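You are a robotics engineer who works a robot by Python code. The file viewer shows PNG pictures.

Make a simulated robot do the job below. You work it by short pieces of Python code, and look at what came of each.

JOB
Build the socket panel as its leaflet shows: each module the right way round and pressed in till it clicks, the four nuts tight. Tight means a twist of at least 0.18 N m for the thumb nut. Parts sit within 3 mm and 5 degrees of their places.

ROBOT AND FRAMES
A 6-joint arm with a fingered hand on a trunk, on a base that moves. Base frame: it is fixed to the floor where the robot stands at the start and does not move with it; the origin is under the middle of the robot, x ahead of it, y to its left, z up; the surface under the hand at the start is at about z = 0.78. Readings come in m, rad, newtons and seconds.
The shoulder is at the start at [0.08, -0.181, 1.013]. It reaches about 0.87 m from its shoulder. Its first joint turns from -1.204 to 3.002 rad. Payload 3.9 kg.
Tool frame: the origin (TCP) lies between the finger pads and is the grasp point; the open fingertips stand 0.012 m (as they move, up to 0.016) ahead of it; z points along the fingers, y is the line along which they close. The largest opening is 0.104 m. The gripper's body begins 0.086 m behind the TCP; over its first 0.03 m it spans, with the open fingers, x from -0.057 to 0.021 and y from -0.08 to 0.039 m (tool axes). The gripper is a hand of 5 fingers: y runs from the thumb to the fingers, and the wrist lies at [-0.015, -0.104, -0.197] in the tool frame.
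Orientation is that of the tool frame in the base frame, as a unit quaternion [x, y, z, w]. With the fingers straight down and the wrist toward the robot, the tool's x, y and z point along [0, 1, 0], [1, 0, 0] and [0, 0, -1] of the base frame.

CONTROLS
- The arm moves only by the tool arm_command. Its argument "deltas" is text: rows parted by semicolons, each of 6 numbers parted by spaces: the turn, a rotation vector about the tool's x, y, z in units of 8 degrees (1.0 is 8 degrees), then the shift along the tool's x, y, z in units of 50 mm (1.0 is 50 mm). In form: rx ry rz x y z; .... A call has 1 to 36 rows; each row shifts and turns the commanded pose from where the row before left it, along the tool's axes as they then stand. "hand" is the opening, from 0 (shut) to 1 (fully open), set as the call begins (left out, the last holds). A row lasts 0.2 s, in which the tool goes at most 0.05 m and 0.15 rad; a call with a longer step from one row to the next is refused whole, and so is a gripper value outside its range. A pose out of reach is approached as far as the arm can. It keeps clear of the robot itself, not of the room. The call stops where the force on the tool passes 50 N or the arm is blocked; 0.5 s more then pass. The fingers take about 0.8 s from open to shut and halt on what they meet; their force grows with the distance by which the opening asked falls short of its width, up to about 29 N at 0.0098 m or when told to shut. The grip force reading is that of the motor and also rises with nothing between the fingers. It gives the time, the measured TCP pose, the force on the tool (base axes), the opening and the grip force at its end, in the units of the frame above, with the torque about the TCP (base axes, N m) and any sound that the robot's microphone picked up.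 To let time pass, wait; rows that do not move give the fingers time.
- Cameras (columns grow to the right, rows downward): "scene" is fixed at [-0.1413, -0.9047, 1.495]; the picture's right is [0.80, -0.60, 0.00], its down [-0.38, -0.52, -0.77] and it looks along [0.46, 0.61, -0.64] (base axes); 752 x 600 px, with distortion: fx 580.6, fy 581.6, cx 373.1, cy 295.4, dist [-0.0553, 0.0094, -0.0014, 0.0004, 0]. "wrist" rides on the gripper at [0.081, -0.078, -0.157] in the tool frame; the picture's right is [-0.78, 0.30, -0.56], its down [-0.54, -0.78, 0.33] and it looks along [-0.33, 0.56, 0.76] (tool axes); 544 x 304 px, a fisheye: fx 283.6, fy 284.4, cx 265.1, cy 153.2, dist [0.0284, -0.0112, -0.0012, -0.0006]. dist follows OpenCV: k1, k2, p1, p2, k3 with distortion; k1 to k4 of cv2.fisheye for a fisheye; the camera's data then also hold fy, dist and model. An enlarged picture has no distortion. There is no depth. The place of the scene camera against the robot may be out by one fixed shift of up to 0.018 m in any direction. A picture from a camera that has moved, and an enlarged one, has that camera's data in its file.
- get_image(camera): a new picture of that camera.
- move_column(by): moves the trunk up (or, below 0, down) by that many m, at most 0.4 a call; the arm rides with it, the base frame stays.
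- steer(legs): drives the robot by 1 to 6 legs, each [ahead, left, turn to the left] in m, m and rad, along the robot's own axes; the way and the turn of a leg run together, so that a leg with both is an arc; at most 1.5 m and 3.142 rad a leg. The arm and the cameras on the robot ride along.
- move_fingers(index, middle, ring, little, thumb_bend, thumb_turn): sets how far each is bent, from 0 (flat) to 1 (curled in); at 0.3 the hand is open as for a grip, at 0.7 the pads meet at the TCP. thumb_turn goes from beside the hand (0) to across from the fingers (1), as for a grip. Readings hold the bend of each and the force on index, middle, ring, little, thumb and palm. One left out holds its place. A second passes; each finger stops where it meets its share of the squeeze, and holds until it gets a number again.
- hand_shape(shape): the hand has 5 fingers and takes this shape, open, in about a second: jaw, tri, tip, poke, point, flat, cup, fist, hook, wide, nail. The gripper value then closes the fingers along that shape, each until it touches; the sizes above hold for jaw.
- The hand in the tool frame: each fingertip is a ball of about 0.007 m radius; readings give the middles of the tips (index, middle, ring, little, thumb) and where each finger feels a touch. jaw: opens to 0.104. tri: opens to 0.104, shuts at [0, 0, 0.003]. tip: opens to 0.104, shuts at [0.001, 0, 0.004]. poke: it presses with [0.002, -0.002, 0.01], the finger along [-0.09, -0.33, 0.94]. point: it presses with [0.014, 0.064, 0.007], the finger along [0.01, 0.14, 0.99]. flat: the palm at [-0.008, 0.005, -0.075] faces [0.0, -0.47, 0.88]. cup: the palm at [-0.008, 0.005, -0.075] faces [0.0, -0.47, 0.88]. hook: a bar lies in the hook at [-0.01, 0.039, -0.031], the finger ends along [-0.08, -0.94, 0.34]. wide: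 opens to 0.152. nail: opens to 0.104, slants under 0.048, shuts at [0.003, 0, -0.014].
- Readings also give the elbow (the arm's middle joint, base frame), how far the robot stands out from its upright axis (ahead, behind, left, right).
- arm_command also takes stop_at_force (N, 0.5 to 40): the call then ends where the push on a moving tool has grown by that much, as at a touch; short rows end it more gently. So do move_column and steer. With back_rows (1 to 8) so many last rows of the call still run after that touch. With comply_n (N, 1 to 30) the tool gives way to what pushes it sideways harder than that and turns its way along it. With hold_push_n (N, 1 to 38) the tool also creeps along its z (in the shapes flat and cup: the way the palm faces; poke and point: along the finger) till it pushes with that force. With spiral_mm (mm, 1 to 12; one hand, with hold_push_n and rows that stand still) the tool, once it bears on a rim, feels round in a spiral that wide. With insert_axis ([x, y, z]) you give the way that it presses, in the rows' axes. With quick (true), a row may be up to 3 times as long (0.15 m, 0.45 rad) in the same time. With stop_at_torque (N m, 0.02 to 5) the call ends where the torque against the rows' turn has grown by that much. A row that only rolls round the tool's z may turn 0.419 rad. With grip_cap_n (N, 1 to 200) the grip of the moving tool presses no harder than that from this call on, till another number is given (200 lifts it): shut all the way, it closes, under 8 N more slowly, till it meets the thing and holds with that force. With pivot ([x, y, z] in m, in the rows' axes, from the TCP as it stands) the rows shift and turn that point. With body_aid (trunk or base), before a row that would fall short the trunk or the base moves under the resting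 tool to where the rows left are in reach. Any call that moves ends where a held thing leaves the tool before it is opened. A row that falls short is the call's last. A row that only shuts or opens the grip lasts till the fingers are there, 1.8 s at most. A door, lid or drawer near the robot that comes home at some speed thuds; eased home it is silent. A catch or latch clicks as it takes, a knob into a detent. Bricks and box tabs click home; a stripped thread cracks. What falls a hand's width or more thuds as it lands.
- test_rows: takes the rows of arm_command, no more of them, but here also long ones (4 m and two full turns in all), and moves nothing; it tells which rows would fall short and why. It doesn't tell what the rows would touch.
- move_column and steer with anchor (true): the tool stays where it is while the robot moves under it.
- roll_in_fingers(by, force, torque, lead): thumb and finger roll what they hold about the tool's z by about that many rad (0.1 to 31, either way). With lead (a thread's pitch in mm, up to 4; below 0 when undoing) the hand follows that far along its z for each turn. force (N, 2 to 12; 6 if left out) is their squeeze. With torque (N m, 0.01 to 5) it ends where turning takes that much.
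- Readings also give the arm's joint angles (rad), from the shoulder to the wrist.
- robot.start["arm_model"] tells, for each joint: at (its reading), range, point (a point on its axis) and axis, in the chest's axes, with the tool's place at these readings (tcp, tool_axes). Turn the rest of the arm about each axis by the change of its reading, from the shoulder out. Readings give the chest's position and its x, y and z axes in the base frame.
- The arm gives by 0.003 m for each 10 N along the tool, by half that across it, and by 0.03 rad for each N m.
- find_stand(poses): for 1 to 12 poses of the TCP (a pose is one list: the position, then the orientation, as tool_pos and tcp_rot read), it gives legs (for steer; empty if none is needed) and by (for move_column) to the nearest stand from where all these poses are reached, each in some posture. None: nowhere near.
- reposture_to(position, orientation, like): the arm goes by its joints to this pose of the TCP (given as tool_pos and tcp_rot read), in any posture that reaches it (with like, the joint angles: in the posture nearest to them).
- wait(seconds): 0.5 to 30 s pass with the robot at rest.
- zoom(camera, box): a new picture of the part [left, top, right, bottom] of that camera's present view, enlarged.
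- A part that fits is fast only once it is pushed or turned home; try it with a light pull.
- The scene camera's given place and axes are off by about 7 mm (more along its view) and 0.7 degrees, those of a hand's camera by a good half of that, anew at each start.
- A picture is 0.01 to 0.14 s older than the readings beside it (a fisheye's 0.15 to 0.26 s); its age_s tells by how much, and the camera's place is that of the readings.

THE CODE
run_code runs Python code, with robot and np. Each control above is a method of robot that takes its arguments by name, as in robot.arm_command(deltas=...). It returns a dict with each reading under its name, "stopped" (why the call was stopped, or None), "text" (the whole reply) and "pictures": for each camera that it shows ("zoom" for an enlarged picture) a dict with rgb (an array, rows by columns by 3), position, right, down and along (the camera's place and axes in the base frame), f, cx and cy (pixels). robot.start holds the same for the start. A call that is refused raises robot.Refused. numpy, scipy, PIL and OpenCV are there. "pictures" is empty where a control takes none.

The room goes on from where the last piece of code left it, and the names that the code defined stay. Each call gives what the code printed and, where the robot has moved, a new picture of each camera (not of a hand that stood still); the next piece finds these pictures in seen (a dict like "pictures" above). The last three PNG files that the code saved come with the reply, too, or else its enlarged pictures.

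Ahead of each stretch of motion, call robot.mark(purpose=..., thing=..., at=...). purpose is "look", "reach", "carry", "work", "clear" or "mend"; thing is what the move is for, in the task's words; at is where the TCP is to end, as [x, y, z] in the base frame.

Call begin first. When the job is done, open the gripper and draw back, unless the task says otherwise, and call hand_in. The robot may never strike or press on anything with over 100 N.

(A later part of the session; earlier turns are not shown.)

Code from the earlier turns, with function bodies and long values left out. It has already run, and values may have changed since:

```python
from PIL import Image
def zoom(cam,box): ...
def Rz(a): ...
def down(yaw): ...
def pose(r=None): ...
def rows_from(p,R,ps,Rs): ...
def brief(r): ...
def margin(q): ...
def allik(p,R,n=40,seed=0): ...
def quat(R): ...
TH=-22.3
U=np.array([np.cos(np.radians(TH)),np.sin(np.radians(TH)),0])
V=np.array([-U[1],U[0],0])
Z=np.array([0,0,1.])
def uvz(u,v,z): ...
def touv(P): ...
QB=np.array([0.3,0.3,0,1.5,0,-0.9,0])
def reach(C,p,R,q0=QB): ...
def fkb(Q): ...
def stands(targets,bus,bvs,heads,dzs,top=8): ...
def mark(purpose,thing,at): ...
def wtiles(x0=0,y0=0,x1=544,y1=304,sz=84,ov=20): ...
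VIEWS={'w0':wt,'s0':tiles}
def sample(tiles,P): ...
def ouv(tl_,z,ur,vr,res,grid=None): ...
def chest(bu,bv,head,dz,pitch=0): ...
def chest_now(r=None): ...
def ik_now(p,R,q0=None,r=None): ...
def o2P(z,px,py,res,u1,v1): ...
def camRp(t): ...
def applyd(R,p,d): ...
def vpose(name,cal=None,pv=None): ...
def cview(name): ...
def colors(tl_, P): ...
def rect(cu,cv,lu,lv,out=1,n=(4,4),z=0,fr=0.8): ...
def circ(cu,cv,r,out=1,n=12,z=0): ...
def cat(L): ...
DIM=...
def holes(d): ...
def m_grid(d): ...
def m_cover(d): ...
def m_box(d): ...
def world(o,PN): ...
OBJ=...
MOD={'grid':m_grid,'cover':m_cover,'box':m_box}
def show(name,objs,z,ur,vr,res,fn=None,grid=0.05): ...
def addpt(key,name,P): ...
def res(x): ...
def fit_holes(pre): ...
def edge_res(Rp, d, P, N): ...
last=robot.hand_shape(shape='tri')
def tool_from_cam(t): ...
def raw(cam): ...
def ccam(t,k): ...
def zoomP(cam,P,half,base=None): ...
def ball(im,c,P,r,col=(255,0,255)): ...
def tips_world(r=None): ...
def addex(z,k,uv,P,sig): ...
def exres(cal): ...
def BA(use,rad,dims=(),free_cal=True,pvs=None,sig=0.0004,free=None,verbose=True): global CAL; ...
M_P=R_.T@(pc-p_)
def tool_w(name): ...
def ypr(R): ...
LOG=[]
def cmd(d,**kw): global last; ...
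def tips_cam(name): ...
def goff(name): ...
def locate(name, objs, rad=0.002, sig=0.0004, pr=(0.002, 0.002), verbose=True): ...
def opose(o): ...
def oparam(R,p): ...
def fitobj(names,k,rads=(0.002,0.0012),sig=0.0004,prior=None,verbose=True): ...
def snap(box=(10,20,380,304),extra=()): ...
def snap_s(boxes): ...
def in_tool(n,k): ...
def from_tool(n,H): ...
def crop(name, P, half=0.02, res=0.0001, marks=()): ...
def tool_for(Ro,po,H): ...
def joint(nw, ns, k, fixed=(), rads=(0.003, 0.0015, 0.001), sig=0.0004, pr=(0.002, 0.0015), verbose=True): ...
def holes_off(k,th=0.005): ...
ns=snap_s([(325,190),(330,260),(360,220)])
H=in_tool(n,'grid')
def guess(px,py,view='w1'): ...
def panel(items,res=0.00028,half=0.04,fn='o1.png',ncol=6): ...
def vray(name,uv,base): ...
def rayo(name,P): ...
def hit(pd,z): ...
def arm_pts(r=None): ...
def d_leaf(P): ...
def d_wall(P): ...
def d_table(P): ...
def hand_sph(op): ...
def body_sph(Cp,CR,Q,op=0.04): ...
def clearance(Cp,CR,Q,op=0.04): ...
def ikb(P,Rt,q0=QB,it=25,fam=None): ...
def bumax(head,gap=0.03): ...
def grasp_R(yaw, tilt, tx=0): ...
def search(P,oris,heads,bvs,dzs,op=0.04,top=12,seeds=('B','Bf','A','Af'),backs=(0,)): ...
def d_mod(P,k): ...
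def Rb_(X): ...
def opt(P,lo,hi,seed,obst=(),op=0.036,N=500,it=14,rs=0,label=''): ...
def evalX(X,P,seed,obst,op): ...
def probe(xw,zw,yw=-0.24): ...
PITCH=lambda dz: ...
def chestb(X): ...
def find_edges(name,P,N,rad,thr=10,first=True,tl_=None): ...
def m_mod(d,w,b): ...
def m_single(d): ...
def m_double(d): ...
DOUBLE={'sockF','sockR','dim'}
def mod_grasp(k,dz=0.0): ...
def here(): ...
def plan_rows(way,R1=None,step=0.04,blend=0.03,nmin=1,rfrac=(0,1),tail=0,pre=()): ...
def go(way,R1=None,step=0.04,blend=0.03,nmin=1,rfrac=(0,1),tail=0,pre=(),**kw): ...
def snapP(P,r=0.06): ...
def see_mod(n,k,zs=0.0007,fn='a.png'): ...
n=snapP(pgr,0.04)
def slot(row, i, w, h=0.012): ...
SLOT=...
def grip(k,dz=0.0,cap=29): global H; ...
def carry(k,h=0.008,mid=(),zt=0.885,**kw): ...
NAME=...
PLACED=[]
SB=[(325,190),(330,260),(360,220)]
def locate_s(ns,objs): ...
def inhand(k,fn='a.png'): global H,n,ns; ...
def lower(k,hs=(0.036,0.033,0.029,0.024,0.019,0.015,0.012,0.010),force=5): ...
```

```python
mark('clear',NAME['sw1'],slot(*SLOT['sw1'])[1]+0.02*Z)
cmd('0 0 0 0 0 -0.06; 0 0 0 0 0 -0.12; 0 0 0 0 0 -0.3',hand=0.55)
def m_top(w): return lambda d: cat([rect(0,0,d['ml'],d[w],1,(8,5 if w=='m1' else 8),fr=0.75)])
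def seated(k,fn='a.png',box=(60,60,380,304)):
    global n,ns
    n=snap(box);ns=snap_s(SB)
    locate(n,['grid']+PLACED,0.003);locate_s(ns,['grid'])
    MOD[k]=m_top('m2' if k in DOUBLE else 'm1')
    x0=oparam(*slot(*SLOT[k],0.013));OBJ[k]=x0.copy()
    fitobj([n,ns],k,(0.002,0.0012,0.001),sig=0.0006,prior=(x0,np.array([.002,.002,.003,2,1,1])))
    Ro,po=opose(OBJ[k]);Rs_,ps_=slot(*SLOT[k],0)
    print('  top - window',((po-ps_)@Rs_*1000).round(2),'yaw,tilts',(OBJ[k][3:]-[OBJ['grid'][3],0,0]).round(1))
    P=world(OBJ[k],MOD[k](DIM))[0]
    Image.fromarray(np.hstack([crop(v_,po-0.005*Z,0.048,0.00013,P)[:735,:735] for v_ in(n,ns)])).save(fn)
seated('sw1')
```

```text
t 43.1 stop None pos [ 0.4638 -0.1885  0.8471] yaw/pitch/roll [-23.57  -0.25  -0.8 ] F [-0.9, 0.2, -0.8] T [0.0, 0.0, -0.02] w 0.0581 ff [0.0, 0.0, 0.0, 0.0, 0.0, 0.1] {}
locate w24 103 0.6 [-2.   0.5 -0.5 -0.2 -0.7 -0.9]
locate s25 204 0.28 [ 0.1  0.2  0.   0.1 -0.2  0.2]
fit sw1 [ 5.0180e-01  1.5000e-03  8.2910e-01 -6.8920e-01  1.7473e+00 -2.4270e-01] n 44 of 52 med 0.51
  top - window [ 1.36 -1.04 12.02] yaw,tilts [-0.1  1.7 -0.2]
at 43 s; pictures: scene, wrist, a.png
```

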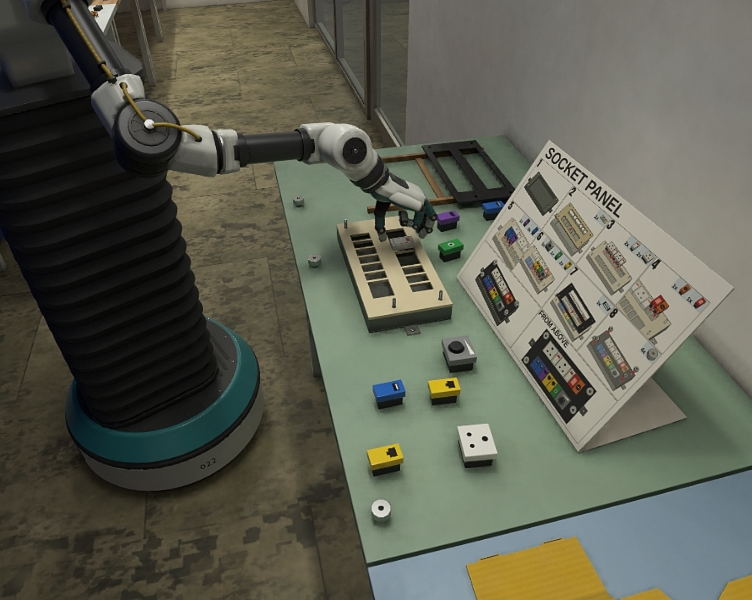

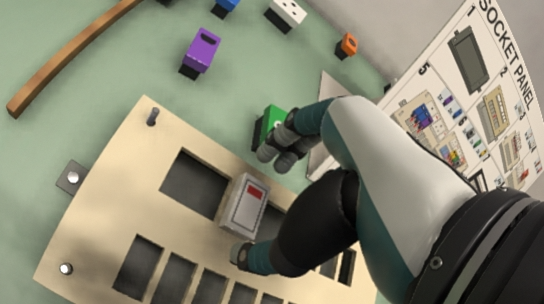

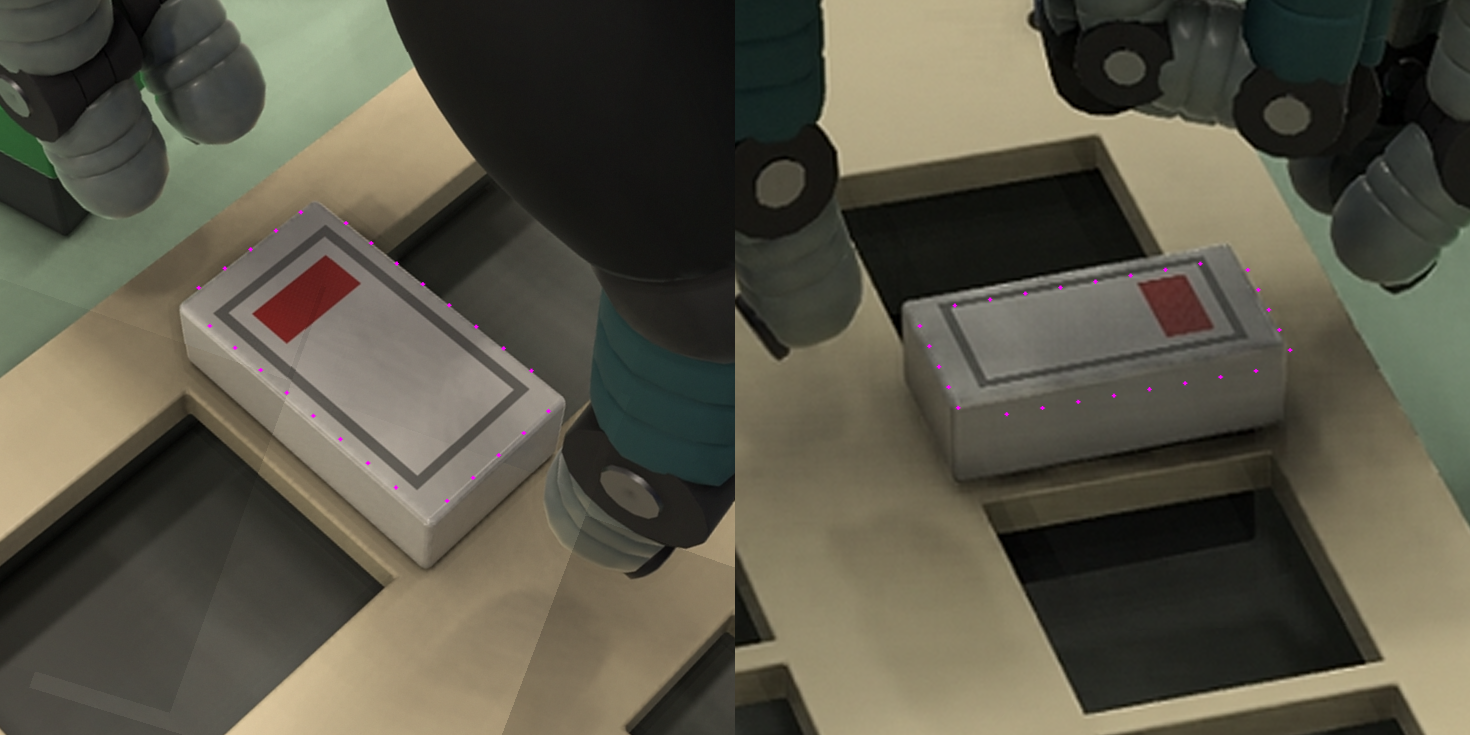

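```python
def m_cap(w): return lambda d: cat([rect(0,0,d['ml'],d[w],1,(8,5 if w=='m1' else 8),fr=0.75),rect(0,0,d['ml']+0.0002,d[w]+0.0002,2,(6,4 if w=='m1' else 6),z=-d['ch'],fr=0.75)])
def score(names,k,rad=0.0008):
    s=[]
    for v_ in names:
        P,N=world(OBJ[k],MOD[k](DIM));g,d,off=find_edges(v_,P,N,rad,first=False);s.append(np.where(g,np.exp(-(np.nan_to_num(off)/0.0004)**2),0).sum())
    return sum(s)
def fit_seat(k,names,hs=(0.012,0.0135,0.015,0.0165),fn='a.png'):
    MOD[k]=m_cap('m2' if k in DOUBLE else 'm1');best=None
    for h in hs:
        x0=oparam(*slot(*SLOT[k],h));OBJ[k]=x0.copy()
        fitobj(names,k,(0.0012,0.001),sig=0.0006,prior=(x0,np.array([.0005,.0005,.002,1,1,1.5])),verbose=False);s=score(names,k)
        if best is None or s>best[0]: best=(s,OBJ[k].copy())
    OBJ[k]=best[1];Ro,po=opose(OBJ[k]);Rs_,ps_=slot(*SLOT[k],0)
    print('  seat',k,'score %.0f'%best[0],'top - window',((po-ps_)@Rs_*1000).round(2),'yaw,tilts',(OBJ[k][3:]-[OBJ['grid'][3],0,0]).round(1))
    P=world(OBJ[k],MOD[k](DIM))[0]
    if fn: Image.fromarray(np.hstack([crop(v_,po-0.005*Z,0.048,0.00013,P)[:735,:735] for v_ in names])).save(fn)
def seated(k,fn='a.png',box=(60,60,380,304),**kw):
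    global n,ns
    n=snap(box);ns=snap_s(SB)
    locate(n,['grid']+[x for x in PLACED if x!=k],0.003);locate_s(ns,['grid']);fit_seat(k,[n,ns],fn=fn,**kw)
fit_seat('sw1',[n,ns])
```

```text
seat sw1 score 50 top - window [ 0.31 -0.06 13.73] yaw,tilts [-0.1  1.6 -0.3]
at 43 s; pictures: a.png
```

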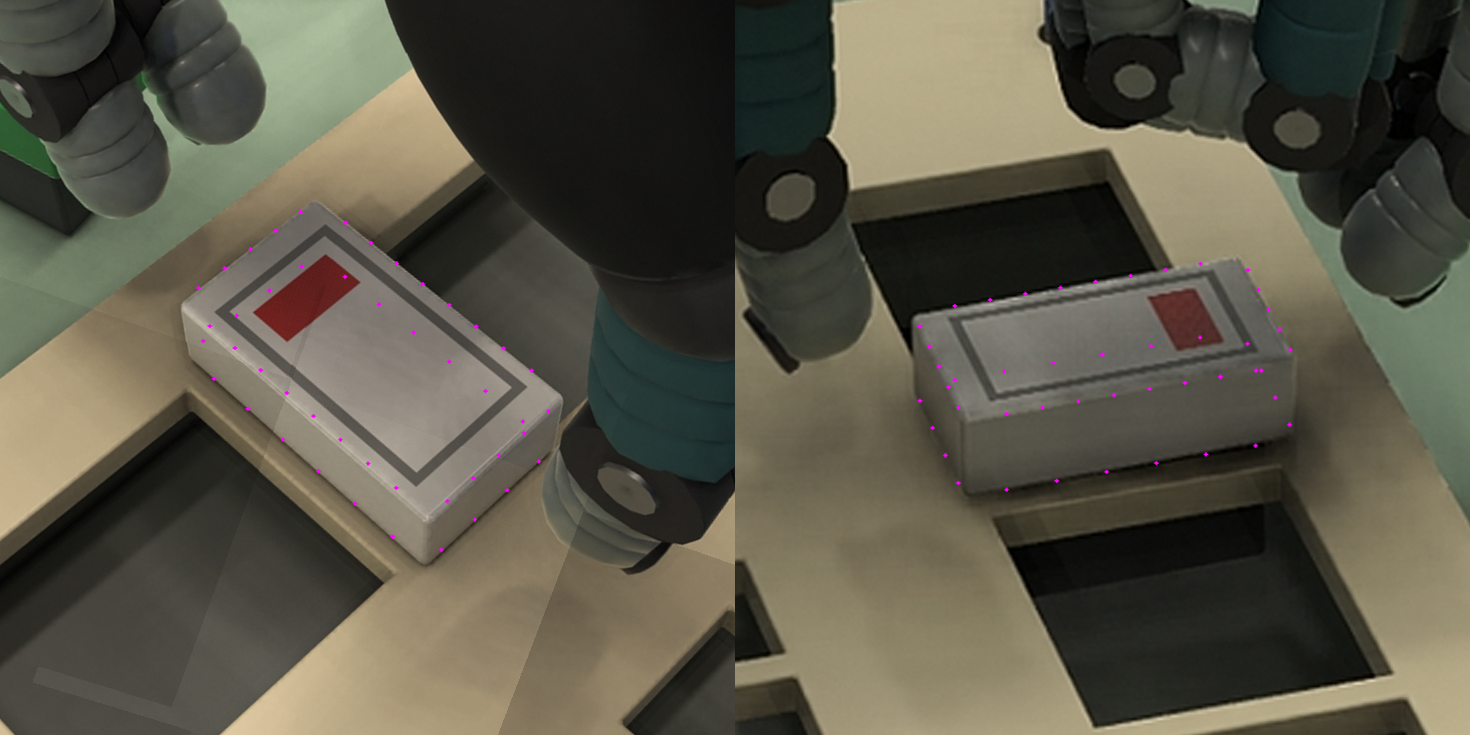

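```python
mark('work',NAME['sw1'],slot(*SLOT['sw1'])[1]+0.011*Z)
Rs_,ps_=slot(*SLOT['sw1'],0.012);p,R=here();Rd=down(TH+OBJ['grid'][3]);print((p-ps_)[2])
ps=[p,p]+[ps_+h*Z for h in(0.016,0.013,0.010,0.007,0.004,0.001,-0.002)]
cmd(rows_from(p,R,ps,[R,R]+[Rd]*7),hand=0.1,stop_at_force=20);print(last['fingertips'])
seated('sw1')
```

```text
0.017782087483900977
t 46.3 stop stopped in row 9: the force on the tool changed by as much as was asked; the commanded pose now lies on the row's line, as far along as the tool got pos [ 0.4661 -0.1903  0.8428] yaw/pitch/roll [-22.33  -0.03   0.16] F [-0.5, -0.1, 4.0] T [0.04, -0.02, 0.0] w 0.0104 ff [3.0, 0.1, 0.0, 0.1, 1.4, 0.0] {}
  >> ['touch: [[0.0044, 0.0148, 0.0114], -, -, -, [0.0029, -0.0188, 0.0115]]', "stopped in row 9: the force on the tool changed by as much as was asked; the commanded pose now lies on the row's line, as far along as the tool got"]
[[0.0094, 0.0121, 0.0039], [-0.0087, 0.0128, 0.0037], [-0.0252, -0.007, -0.055], [-0.0357, -0.0081, -0.0622], [0.0002, -0.0151, 0.0026]]
locate w26 110 0.54 [-1.1 -0.   0.5 -0.2 -1.2 -1.3]
locate s27 201 0.28 [ 0.1  0.2  0.   0.1 -0.2  0.2]
  seat sw1 score 38 top - window [ 0.58 -0.21 13.02] yaw,tilts [0.2 1.6 0.1]
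at 46 s; pictures: scene, wrist, a.png
```

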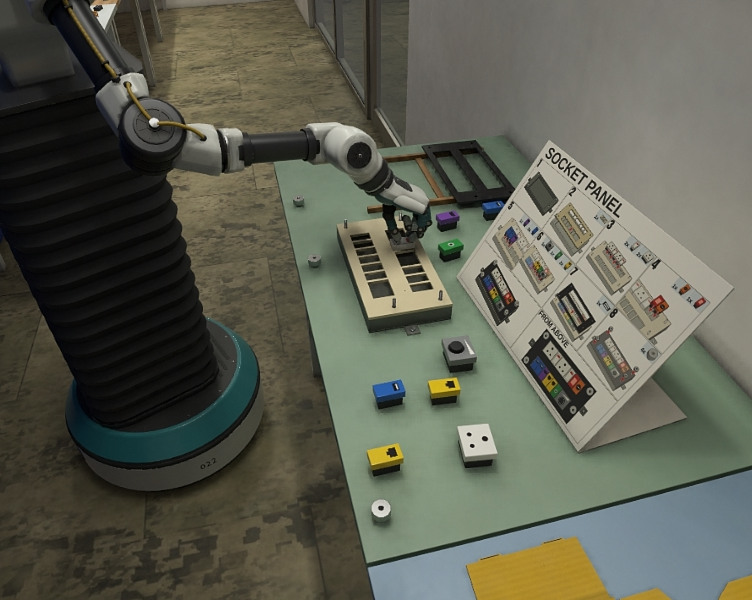

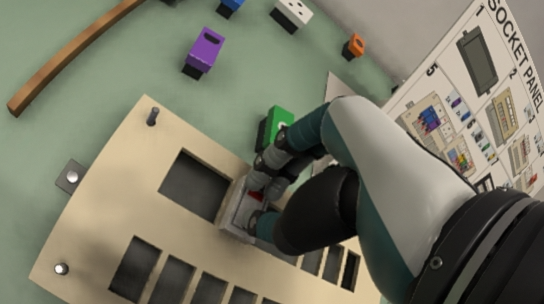

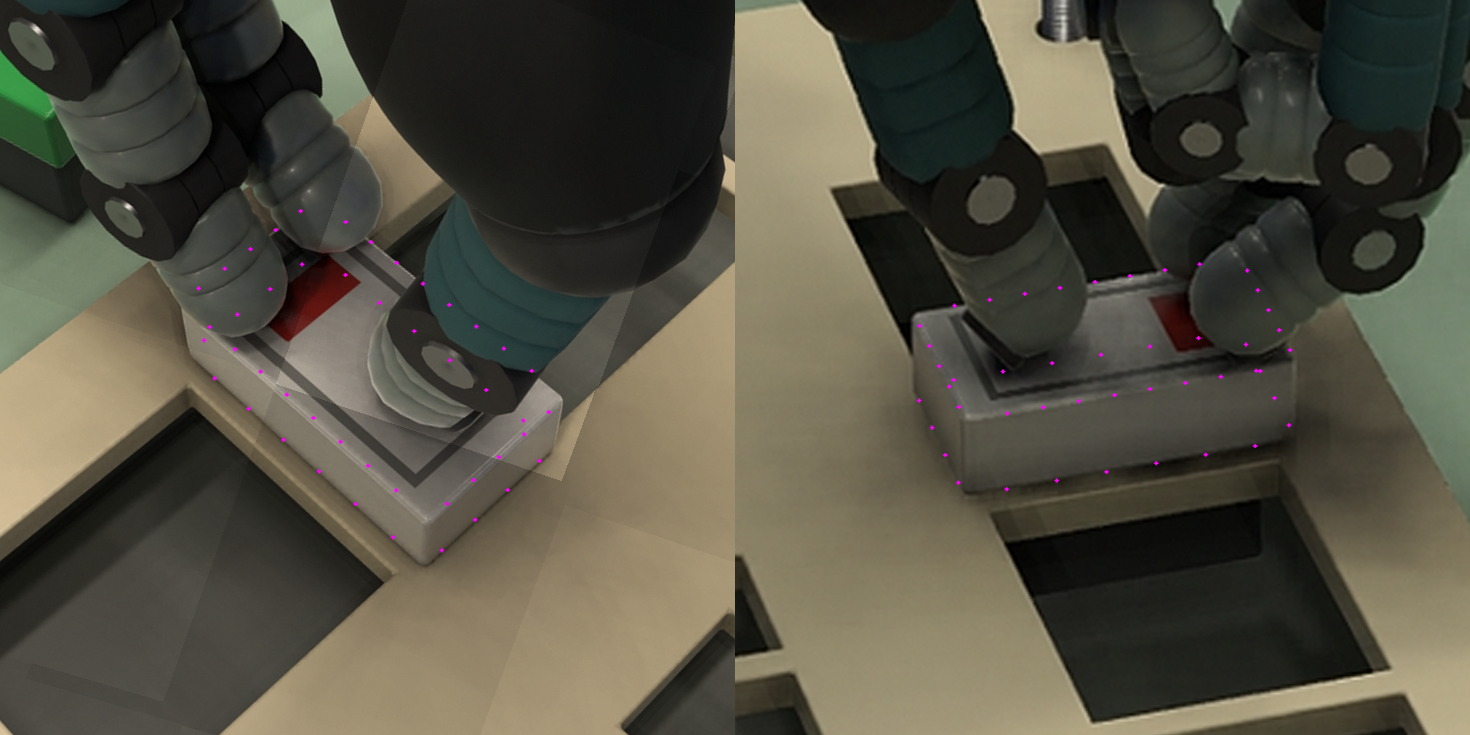

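```python
cmd('0 0 0 0 0 0; 0 0 0 0 0 0; 0 0 0 0 0 0',hold_push_n=28)
seated('sw1',hs=(0.012,0.013))
```

```text
t 47.5 stop None pos [ 0.4663 -0.1898  0.8424] yaw/pitch/roll [-22.02  -0.22  -0.13] F [-5.6, 0.9, 28.0] T [0.25, 0.33, 0.0] w 0.0117 ff [3.4, 0.1, 0.0, 0.0, 23.6, 0.0] {}
  >> ['mean force: [-2.84, 0.51, 19.9]', 'touch: [[0.0064, 0.0151, 0.0123], -, -, -, [0.0026, -0.0166, 0.0118]]']
locate w28 109 0.54 [-1.1  1.1  0.2 -0.6 -0.1 -1.8]
locate s29 203 0.28 [ 0.1  0.2  0.   0.1 -0.2  0.2]
  seat sw1 score 34 top - window [ 0.68 -0.03 13.27] yaw,tilts [-0.2  1.2  2.1]
at 47 s; pictures: scene, wrist, a.png
```

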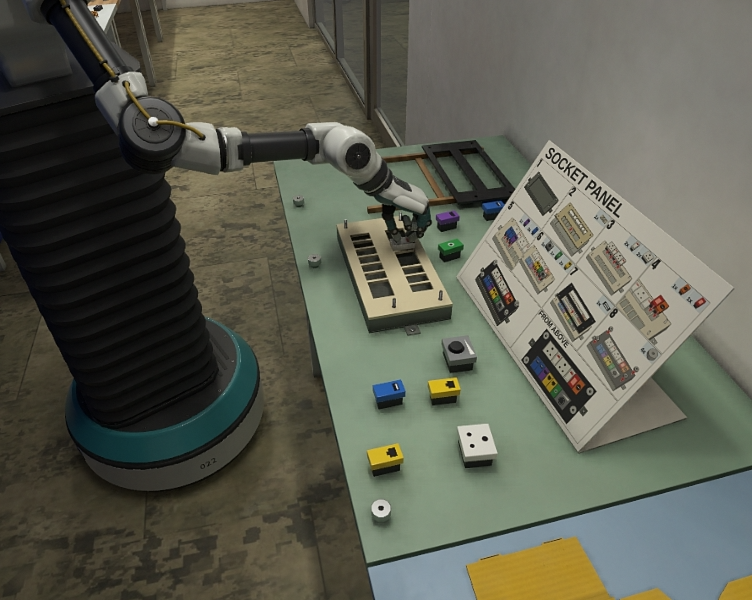

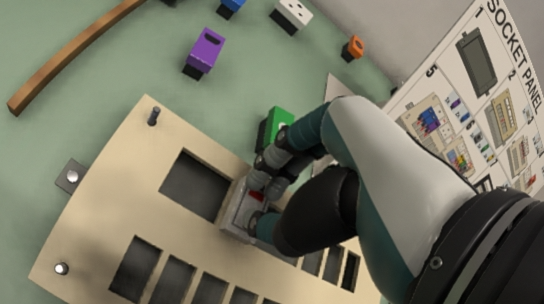

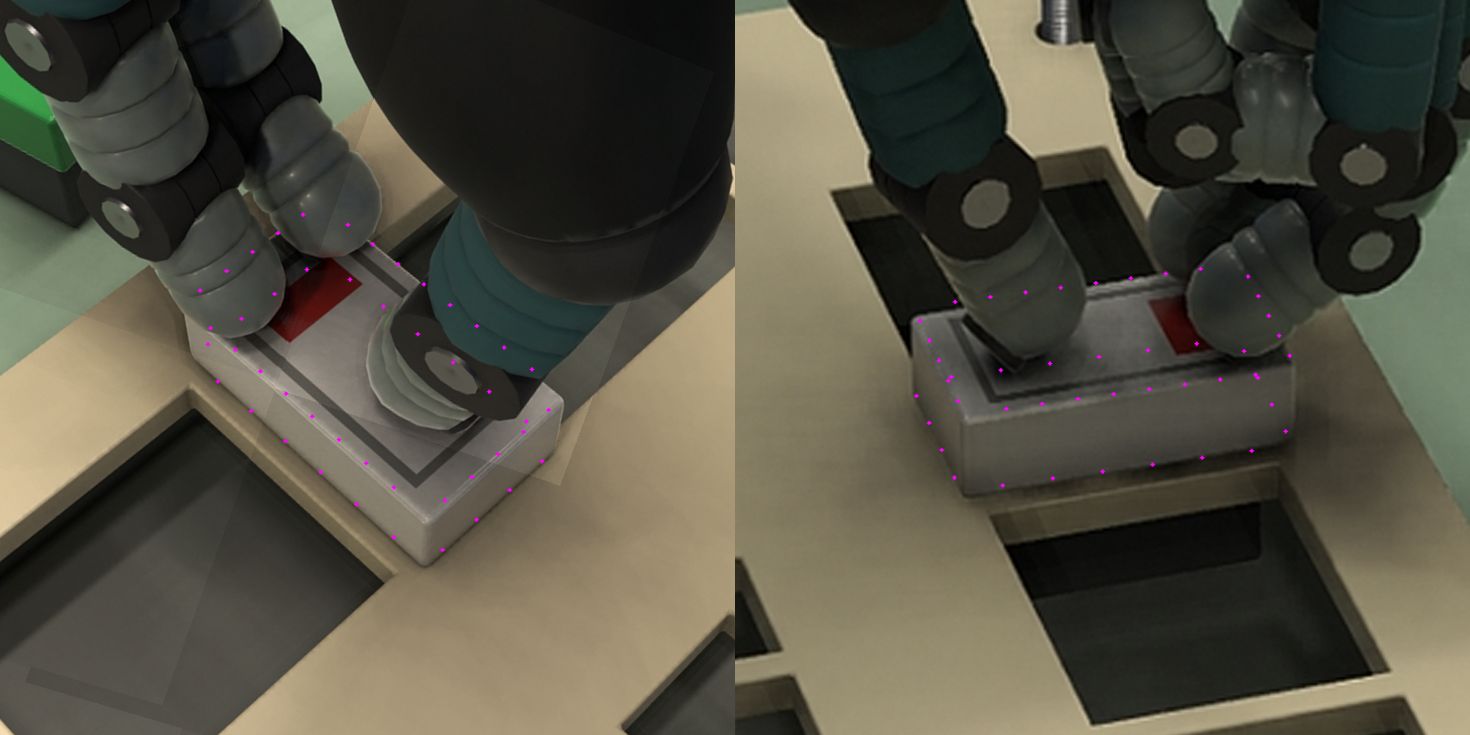

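```python
def st_search(targets,bus,bvs,heads,dzs,top=6,seed=QB):
    S=[(a,b,c,d) for a in bus for b in bvs for c in heads for d in dzs if a<=bumax(c,0.025)];Ps=[];Rs=[];Cs=[]
    for s in S:
        Cp,CR=chest(*s,PITCH(s[3]))
        for p,R in targets: Ps.append(CR.T@(p-Cp));Rs.append(CR.T@R);Cs.append((Cp,CR))
    Q,m,_=ikb(np.array(Ps),np.array(Rs),seed);m=m.reshape(len(S),-1);Q=Q.reshape(len(S),-1,7)
    for i in np.argsort(-m.min(1))[:top]: print(np.round(S[i],3),m[i].round(2))
    return S,m,Q
def T_mod(k,dz=0): return mod_grasp(k,dz)
def T_slot(k,dz=0): return slot(*SLOT[k],0.012+dz)[1],down(TH-0.5)
dz_now=0.3
_=st_search([T_mod('sockR'),T_mod('sockR',0.08),T_slot('sockR'),T_slot('sockR',0.06)],np.arange(-0.2,0.05,0.04),np.arange(-0.2,0.2,0.05),[-30,-20,-10,0,10],[0.3])
print('all right-hand parts');_=st_search([T_mod(k) for k in('blue2','yel1','yel2','dim')]+[T_slot(k) for k in('blue2','yel1','yel2','dim')]+[T_slot('blue2',0.06),T_mod('yel2',0.08)],np.arange(-0.24,0.05,0.04),np.arange(-0.2,0.2,0.05),[-30,-20,-10,0,10],[0.25,0.3])
print('far');_=st_search([T_mod('sockF'),T_mod('sockF',0.08),T_slot('sockF'),T_slot('sockF',0.06)],np.arange(-0.04,0.12,0.02),np.arange(-0.2,0.45,0.05),range(-40,80,10),[0.15,0.2,0.25,0.3])
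```

```text
[-0.16 -0.    0.    0.3 ] [0.46 0.55 0.43 0.43]
[-0.2  -0.05 10.    0.3 ] [0.49 0.41 0.54 0.56]
[-0.12 -0.    0.    0.3 ] [0.53 0.42 0.4  0.4 ]
[ -0.04   0.1  -10.     0.3 ] [0.55 0.42 0.39 0.39]
[-0.12  0.05  0.    0.3 ] [0.5  0.38 0.51 0.52]
[-0.2 -0.1 10.   0.3] [0.56 0.48 0.38 0.47]
all right-hand parts
[ -0.12   0.15 -10.     0.3 ] [0.56 0.41 0.51 0.27 0.36 0.49 0.56 0.73 0.35 0.22]
[-0.2  -0.05  0.    0.3 ] [0.74 0.68 0.51 0.33 0.22 0.29 0.34 0.46 0.19 0.26]
[ -0.2    0.05 -10.     0.25] [0.81 0.56 0.58 0.21 0.19 0.3  0.35 0.5  0.17 0.33]
[ -0.12   0.1  -10.     0.3 ] [0.6  0.65 0.45 0.52 0.24 0.36 0.43 0.6  0.21 0.16]
[-0.24 -0.1   0.    0.25] [0.93 0.76 0.62 0.35 0.18 0.24 0.28 0.39 0.15 0.26]
[ -0.16   0.05 -10.     0.3 ] [0.71 0.54 0.56 0.22 0.18 0.28 0.33 0.48 0.15 0.4 ]
far
[ 0.04 -0.05 40.    0.3 ] [0.41 0.78 0.58 0.4 ]
[ 0.08 -0.15 50.    0.3 ] [0.59 0.74 0.45 0.39]
[ 4.e-02 -1.e-01  5.e+01  3.e-01] [0.47 0.62 0.58 0.39]
[ 0.06 -0.1  40.    0.3 ] [0.39 0.77 0.42 0.42]
[ 0.06 -0.1  50.    0.3 ] [0.63 0.61 0.57 0.38]
[ 0.06 -0.15 50.    0.3 ] [0.43 0.75 0.52 0.38]
at 47 s; pictures: none, as the robot has not moved
```

```python
def base_now(r=None):
    x,y,h=(r or last)['robot x, y, heading'];b=touv(np.array([x,y,0]));return b[0],b[1],np.degrees(h)
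def leg_to(bu,bv,head,frm=None):
    u0,v0,h0=frm or base_now();d=Rz(-h0)@uvz(bu-u0,bv-v0,0);th=np.radians(head-h0)
    if abs(th)<0.02: return [float(d[0]),float(d[1]),0.0]
    Vm=np.array([[np.sin(th),-(1-np.cos(th))],[1-np.cos(th),np.sin(th)]])/th;w=np.linalg.solve(Vm,d[:2]);return [float(w[0]),float(w[1]),float(th)]
def drive(*stands_,**kw):
    global last
    legs=[];frm=None
    for s in stands_: legs.append(leg_to(*s,frm));frm=s
    last=robot.steer(legs=legs,**kw);LOG.append(last);brief(last);print('   base',np.round(base_now(),3),'tool uvz',touv(pose()[0]).round(3))
pgr,Rgr=mod_grasp('sockR')
mark('clear',NAME['sw1'],here()[0]+0.05*Z)
p0=here()[0];go([p0+0.03*Z,p0+0.055*Z-0.02*U-0.03*V],down(TH-4),step=0.025,hand=0.55)
OBJ['sw1']=oparam(*slot(*SLOT['sw1'],0.013))
seated('sw1',hs=(0.012,0.013,0.014));PLACED.append('sw1')
```

```text
t 48.9 stop None pos [ 0.4353 -0.2084  0.8835] yaw/pitch/roll [-26.4    0.22   0.13] F [-0.2, -0.4, -0.6] T [0.0, -0.02, 0.01] w 0.0576 ff [0.1, 0.1, 0.1, 0.0, 0.0, 0.0] {}
   err uvz mm [ -3.1  -0.4 -13.9] ang [ 0.13  0.22 -0.1 ]
locate w30 139 0.49 [-1.8  0.1 -0.4 -1.6  0.5  0.2]
locate s31 201 0.3 [ 0.1  0.4  0.1  0.3 -0.2  0.2]
  seat sw1 score 50 top - window [ 0.47  0.02 12.98] yaw,tilts [ 0.2 -0.1  0.2]
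at 49 s; pictures: scene, wrist, a.png
```

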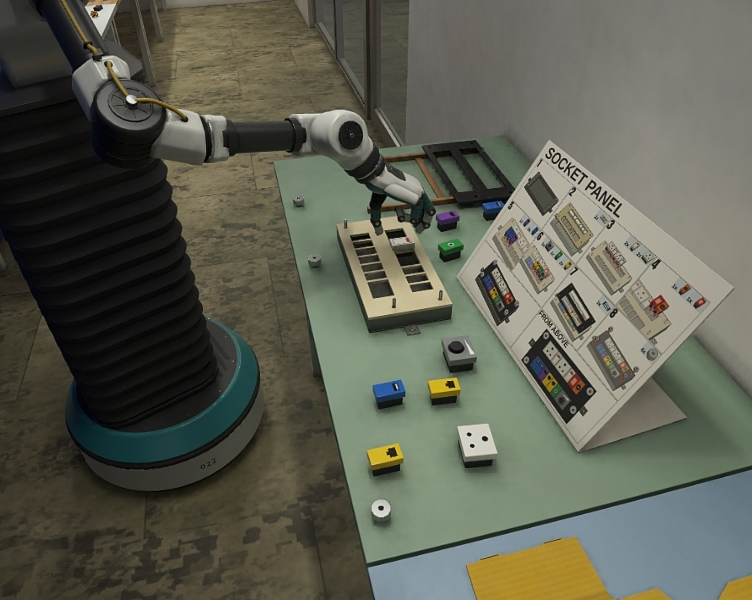

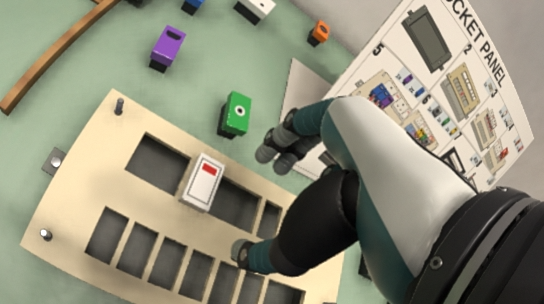

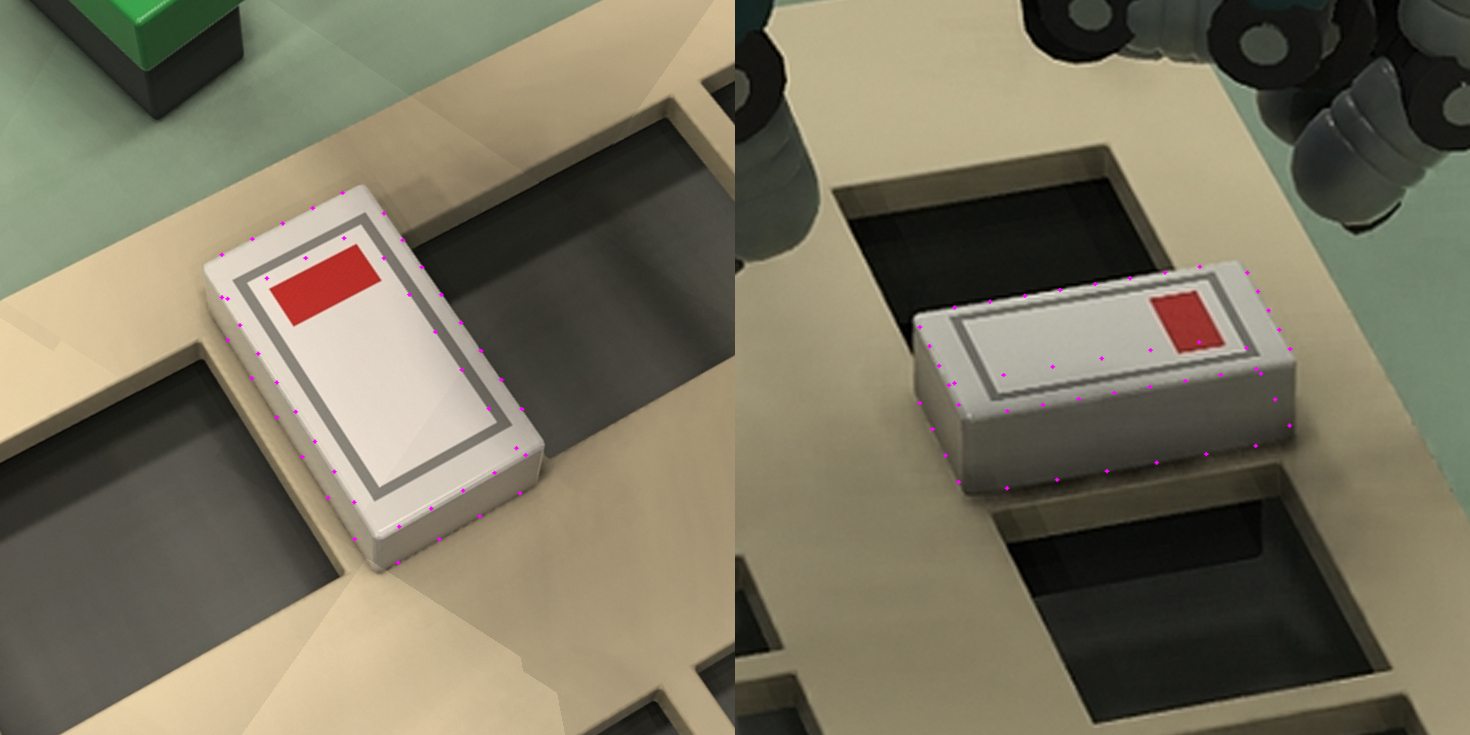

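```python
pgr,Rgr=mod_grasp('sockR')
mark('reach',NAME['sockR'],pgr)
drive((-0.12,0.04,0))
p0=here()[0];go([pgr+0.06*Z+0.02*V,pgr+0.03*Z],Rgr)
n=snapP(pgr,0.045);locate(n,['sockR'],0.003,pr=(0.0015,0.003))
def look_mod(k,fn='a.png'):
    global n
    n=snapP(mod_grasp(k)[0],0.045);o=OBJ[k].copy()
    fitobj(n,k,(0.004,0.002,0.001),sig=0.0008,prior=(np.r_[o[:2],0.8118,o[3]],np.array([.01,.01,.0005,10])))
    print('  moved',((OBJ[k]-o)*[1000,1000,1000,1]).round(1),'score',round(score([n],k)))
    Image.fromarray(crop(n,opose(OBJ[k])[1]-0.005*Z,0.05,0.00016,world(OBJ[k],MOD[k](DIM))[0])).save(fn)
    p,R=tool_w(n);print('  tool - module',(touv(p-mod_grasp(k)[0])*1000).round(1),(ypr(R)-[TH+OBJ[k][3],0,0]).round(1))
look_mod('sockR')
```

```text
t 52.2 stop None pos [ 0.3066 -0.5076  0.8836] yaw/pitch/roll [-2.64e+01  2.60e-01 -2.00e-02] F [0.7, -0.3, 0.6] T [0.0, 0.02, 0.02] w 0.0579 ff [0.1, 0.0, 0.0, 0.0, 0.1, 0.0] {}
   base [-0.119  0.046  0.115] tool uvz [ 0.476 -0.353  0.884]
t 54.3 stop None pos [ 0.2645 -0.6063  0.843 ] yaw/pitch/roll [-30.     0.24  -0.27] F [0.5, -0.2, -0.3] T [-0.01, -0.01, 0.01] w 0.0579 ff [0.0, 0.0, 0.0, 0.0, 0.0, 0.0] {}
   err uvz mm [ 0.1 -2.   1. ] ang [-0.27  0.24  0.33]
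locate w32 53 0.63 [ 0.3 -0.1  0.  -1.1 -0.4  0.3]
fit sockR [ 0.4744 -0.4597  0.8125 -8.0859] n 52 of 82 med 0.35
  moved [-0.3 -1.1  0.5 -0.1] score 38
  tool - module [ 2.7 -1.5 30.3] [ 0.2  0.  -0.1]
at 54 s; pictures: scene, wrist, a.png
```

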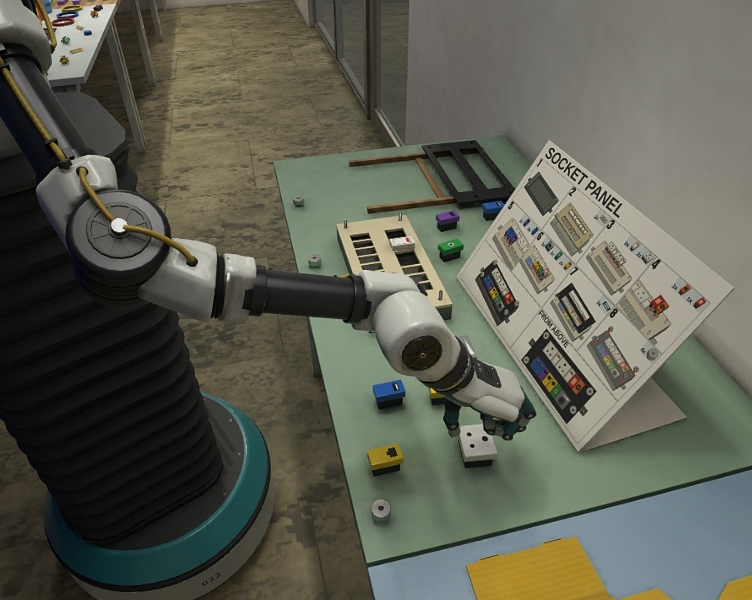

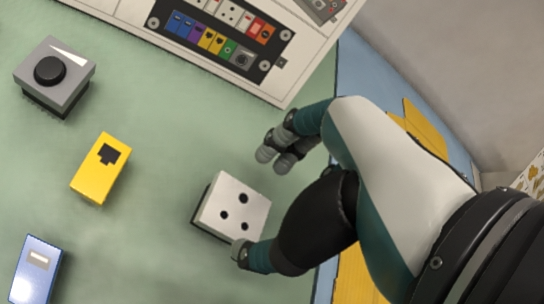

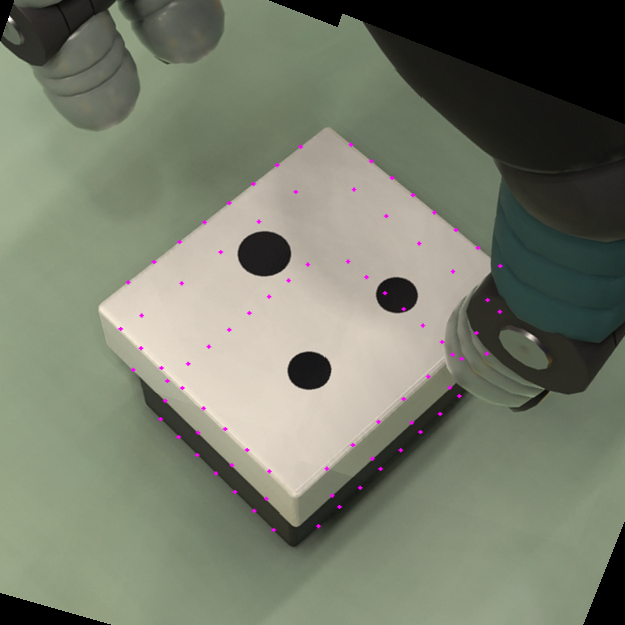

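```python
VIEWS[n]+=[zoom('wrist',[300,0,544,244]),zoom('wrist',[444,120,544,220])];NB=n
Image.fromarray(np.hstack([t['rgb'] for t in VIEWS[n][-2:]])).save('b.png')
grip('sockR',0.001)
assert min(last['finger forces'][0],last['finger forces'][1])>6
carry('sockR');inhand('sockR')
```

```text
t 55.3 stop None pos [ 0.2632 -0.6037  0.8131] yaw/pitch/roll [-30.51  -0.18   0.37] F [0.1, -0.6, -0.5] T [0.01, -0.02, 0.01] w 0.0579 ff [0.0, 0.2, 0.0, 0.0, 0.1, 0.0] {}
   err uvz mm [-1.9  1.  -0.4] ang [ 0.37 -0.18 -0.12]
t 56.8 stop None pos [ 0.2629 -0.604   0.8132] yaw/pitch/roll [-30.67  -0.34   0.33] F [0.6, 0.2, -0.6] T [0.0, -0.01, 0.0] w 0.0344 ff [14.6, 13.4, 0.0, 0.0, 27.8, 0.0] {}
  >> ['mean force: [0.13, -0.06, 0.0]', 'touch: [[0.0089, 0.022, 0.0041], [-0.0095, 0.0214, 0.0039], -, -, [0.0, -0.0229, 0.0035]]']
[[0.0095, 0.026, 0.0041], [-0.0084, 0.0264, 0.0038], [-0.0252, -0.0067, -0.0608], [-0.0362, -0.007, -0.067], [-0.0002, -0.028, 0.003]]
t 60.4 stop None pos [ 0.4464 -0.2212  0.858 ] yaw/pitch/roll [-22.68   0.06   0.1 ] F [0.4, -0.4, -1.1] T [-0.03, 0.05, 0.0] w 0.034 ff [14.4, 13.4, 0.0, 0.0, 27.9, 0.0] {}
  >> ['touch: [[0.0089, 0.0216, 0.0043], [-0.0087, 0.0223, 0.0045], -, -, [0.0002, -0.0233, 0.0038]]']
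   err uvz mm [-3.2  1.2 -0.1] ang [0.1  0.06 0.16]
locate w34 133 0.54 [-1.1 -0.3  0.3 -1.1 -1.6  0.9]
locate s35 191 0.36 [ 0.1  0.4  0.1  0.3 -0.2  0.2]
fit sockR [ 0.4981 -0.0348  0.8559 -0.2583 -0.0144  1.0965] n 88 of 164 med 0.78
  H [-1.1 -1.   0.6] bottom - window [-2.68  1.64  6.77] yaw,tilts [ 0.3 -0.   1.1]
at 60 s; pictures: scene, wrist, b.png, a.png
```

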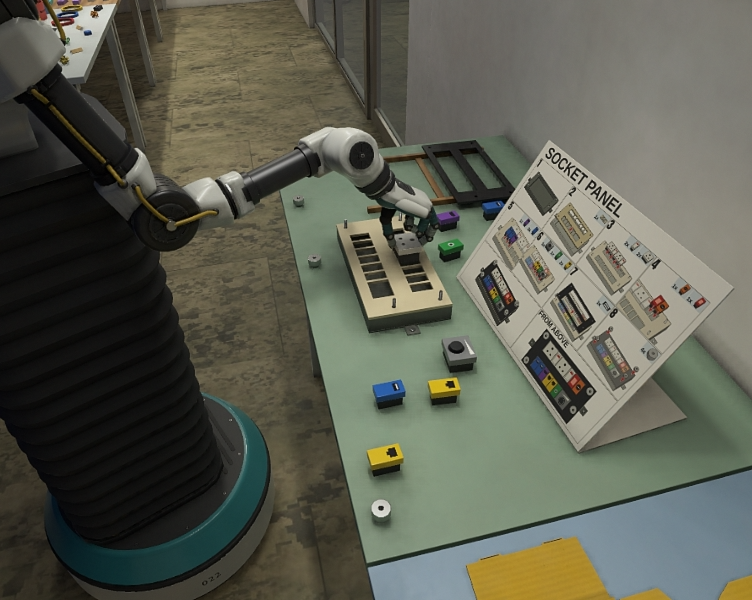

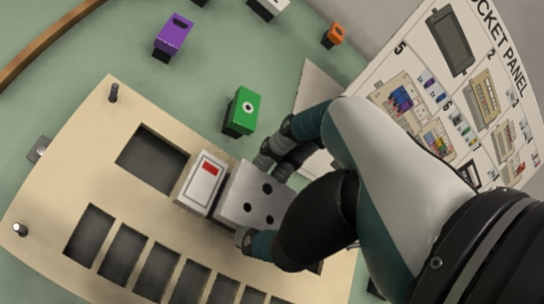

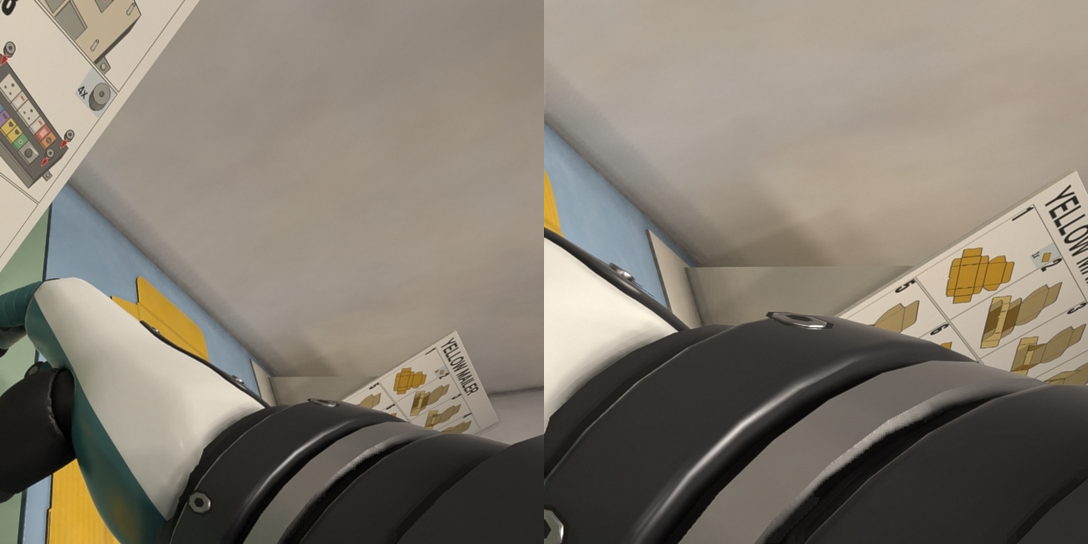

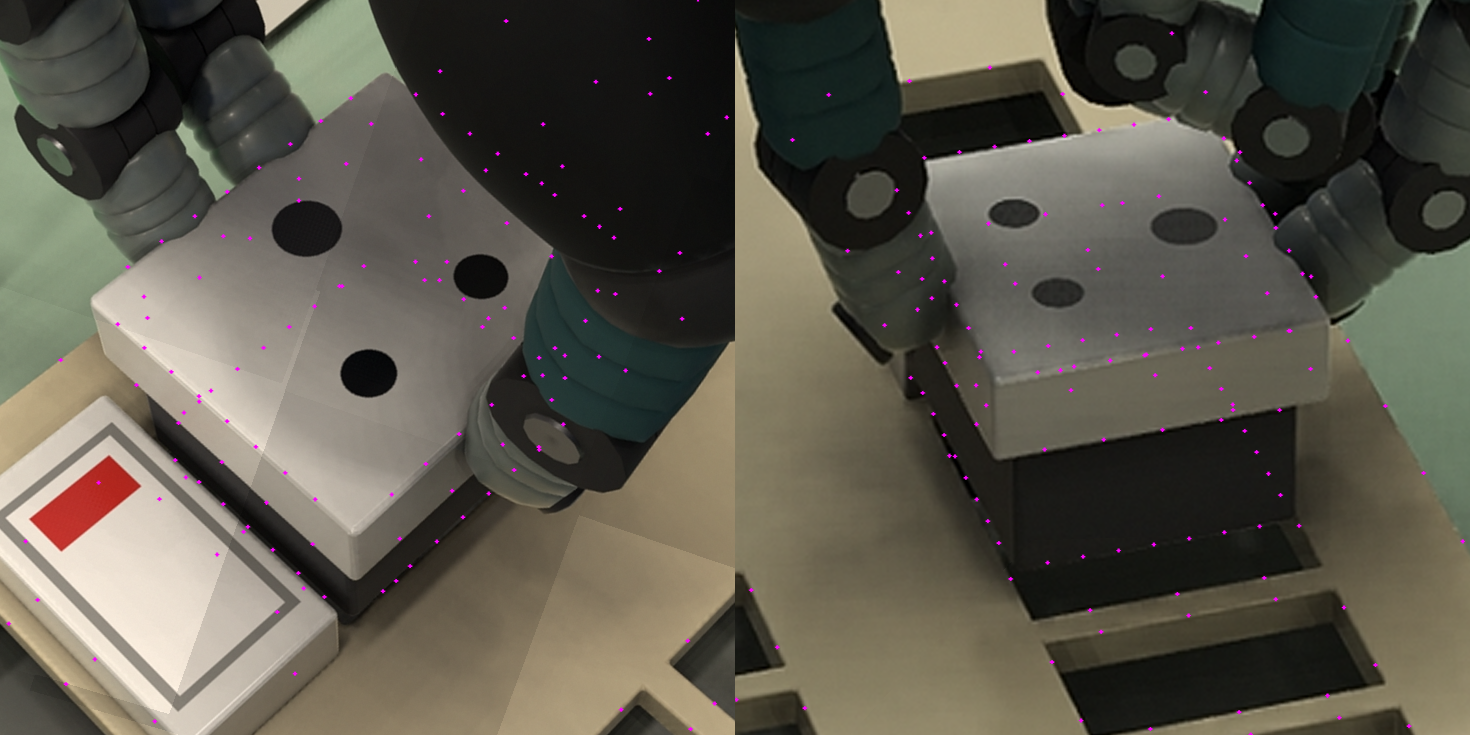

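```python
def lower(k,hs=(0.042,0.038,0.035,0.032,0.028,0.023,0.018,0.015,0.012),force=5):
    p,R=here();ps=[];Rs=[];h0=(opose(OBJ[k])[1]-slot(*SLOT[k],0)[1])[2]
    for h in hs:
        if h>h0+0.001: continue
        pt,Rt=tool_for(*slot(*SLOT[k],h),H);ps.append(pt);Rs.append(Rt)
    cmd(rows_from(p,R,ps,Rs),stop_at_force=force)
    p2,R2=pose();h=((p2+R2@H[1])[2]-OBJ['grid'][2]);print('  top above grid about',round(h*1000,1));return h
def press(k,mm=17,force=24):
    mark('work',NAME[k],slot(*SLOT[k])[1])
    p,R=pose();s=R.T@(-Z)*mm/1000/6/0.05
    cmd('; '.join(['0 0 0 %.5f %.5f %.5f'%tuple(s)]*6),stop_at_force=force)
    p2,R2=pose();print('  top above grid about',round(((p2+R2@H[1])[2]-OBJ['grid'][2])*1000,1),'heard',last.get('heard'))
def release(k,hand=0.55,rows=(0.004,0.008,0.016)):
    p,R=pose();mark('clear',NAME[k],p+0.02*Z)
    cmd('; '.join('0 0 0 %.5f %.5f %.5f'%tuple(R.T@Z*r/0.05) for r in rows),hand=hand)
h=lower('sockR')
if h<0.023:
    press('sockR')
```

```text
t 62.3 stop None pos [ 0.4494 -0.222   0.8312] yaw/pitch/roll [-22.84  -0.57  -0.45] F [0.2, 0.9, 2.4] T [0.05, 0.1, -0.04] w 0.0338 ff [15.0, 13.9, 0.0, 0.1, 28.6, 0.1] {'heard': 'snap'}
  >> ['touch: [[0.0088, 0.0215, 0.0037], [-0.0094, 0.0222, 0.004], -, -, [-0.0017, -0.0228, 0.0032]]', 'heard: snap']
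  top above grid about 13.5
t 64.2 stop stopped in row 6: the force on the tool changed by as much as was asked; the commanded pose now lies on the row's line, as far along as the tool got pos [ 0.451  -0.2228  0.8298] yaw/pitch/roll [-22.75  -0.41  -0.41] F [-3.2, 1.6, 5.0] T [0.05, 0.12, -0.03] w 0.0333 ff [14.5, 13.4, 0.0, 0.0, 30.9, 0.0] {}
  >> ['touch: [[0.0097, 0.0193, 0.005], [-0.0087, 0.0201, 0.0043], -, -, [-0.0014, -0.0243, 0.0023]]', "stopped in row 6: the force on the tool changed by as much as was asked; the commanded pose now lies on the row's line, as far along as the tool got"]
  top above grid about 12.1 heard None
at 64 s; pictures: scene, wrist
```

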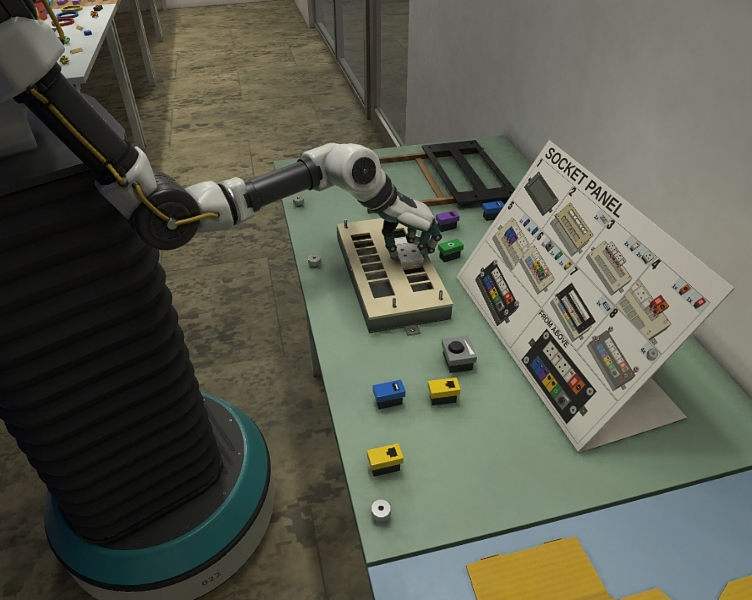

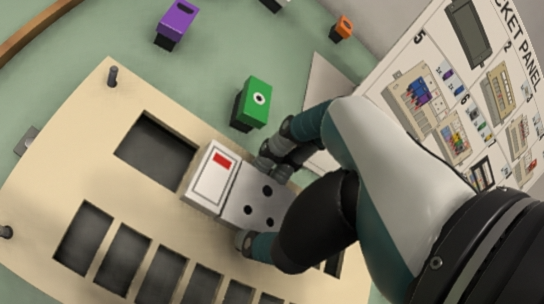

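```python
release('sockR',rows=(0.004,0.012,0.025,0.015))
seated('sockR',hs=(0.012,0.013,0.014));PLACED.append('sockR')
pc=here()[0]+here()[1]@M_P
z=zoomP('scene',pc,70);im=z['rgb'].copy();ball(im,ccam(z,'s'),pc,0.025);Image.fromarray(im).save('b.png')
```

```text
t 66.1 stop None pos [ 0.4516 -0.2244  0.8831] yaw/pitch/roll [-22.84  -0.57  -0.45] F [0.3, 0.7, 0.4] T [0.0, 0.02, -0.01] w 0.0573 ff [0.1, 0.1, 0.0, 0.1, 0.0, 0.0] {}
locate w36 103 1.09 [-0.5 -0.5  0.   0.3  0.2 -1.7]
locate s37 201 0.38 [-0.1 -0.2  0.1 -0.4  0.1  0.1]
  seat sockR score 56 top - window [ 0.15 -0.36 13.06] yaw,tilts [1.1 0.4 0.4]
at 66 s; pictures: scene, wrist, a.png, b.png
```

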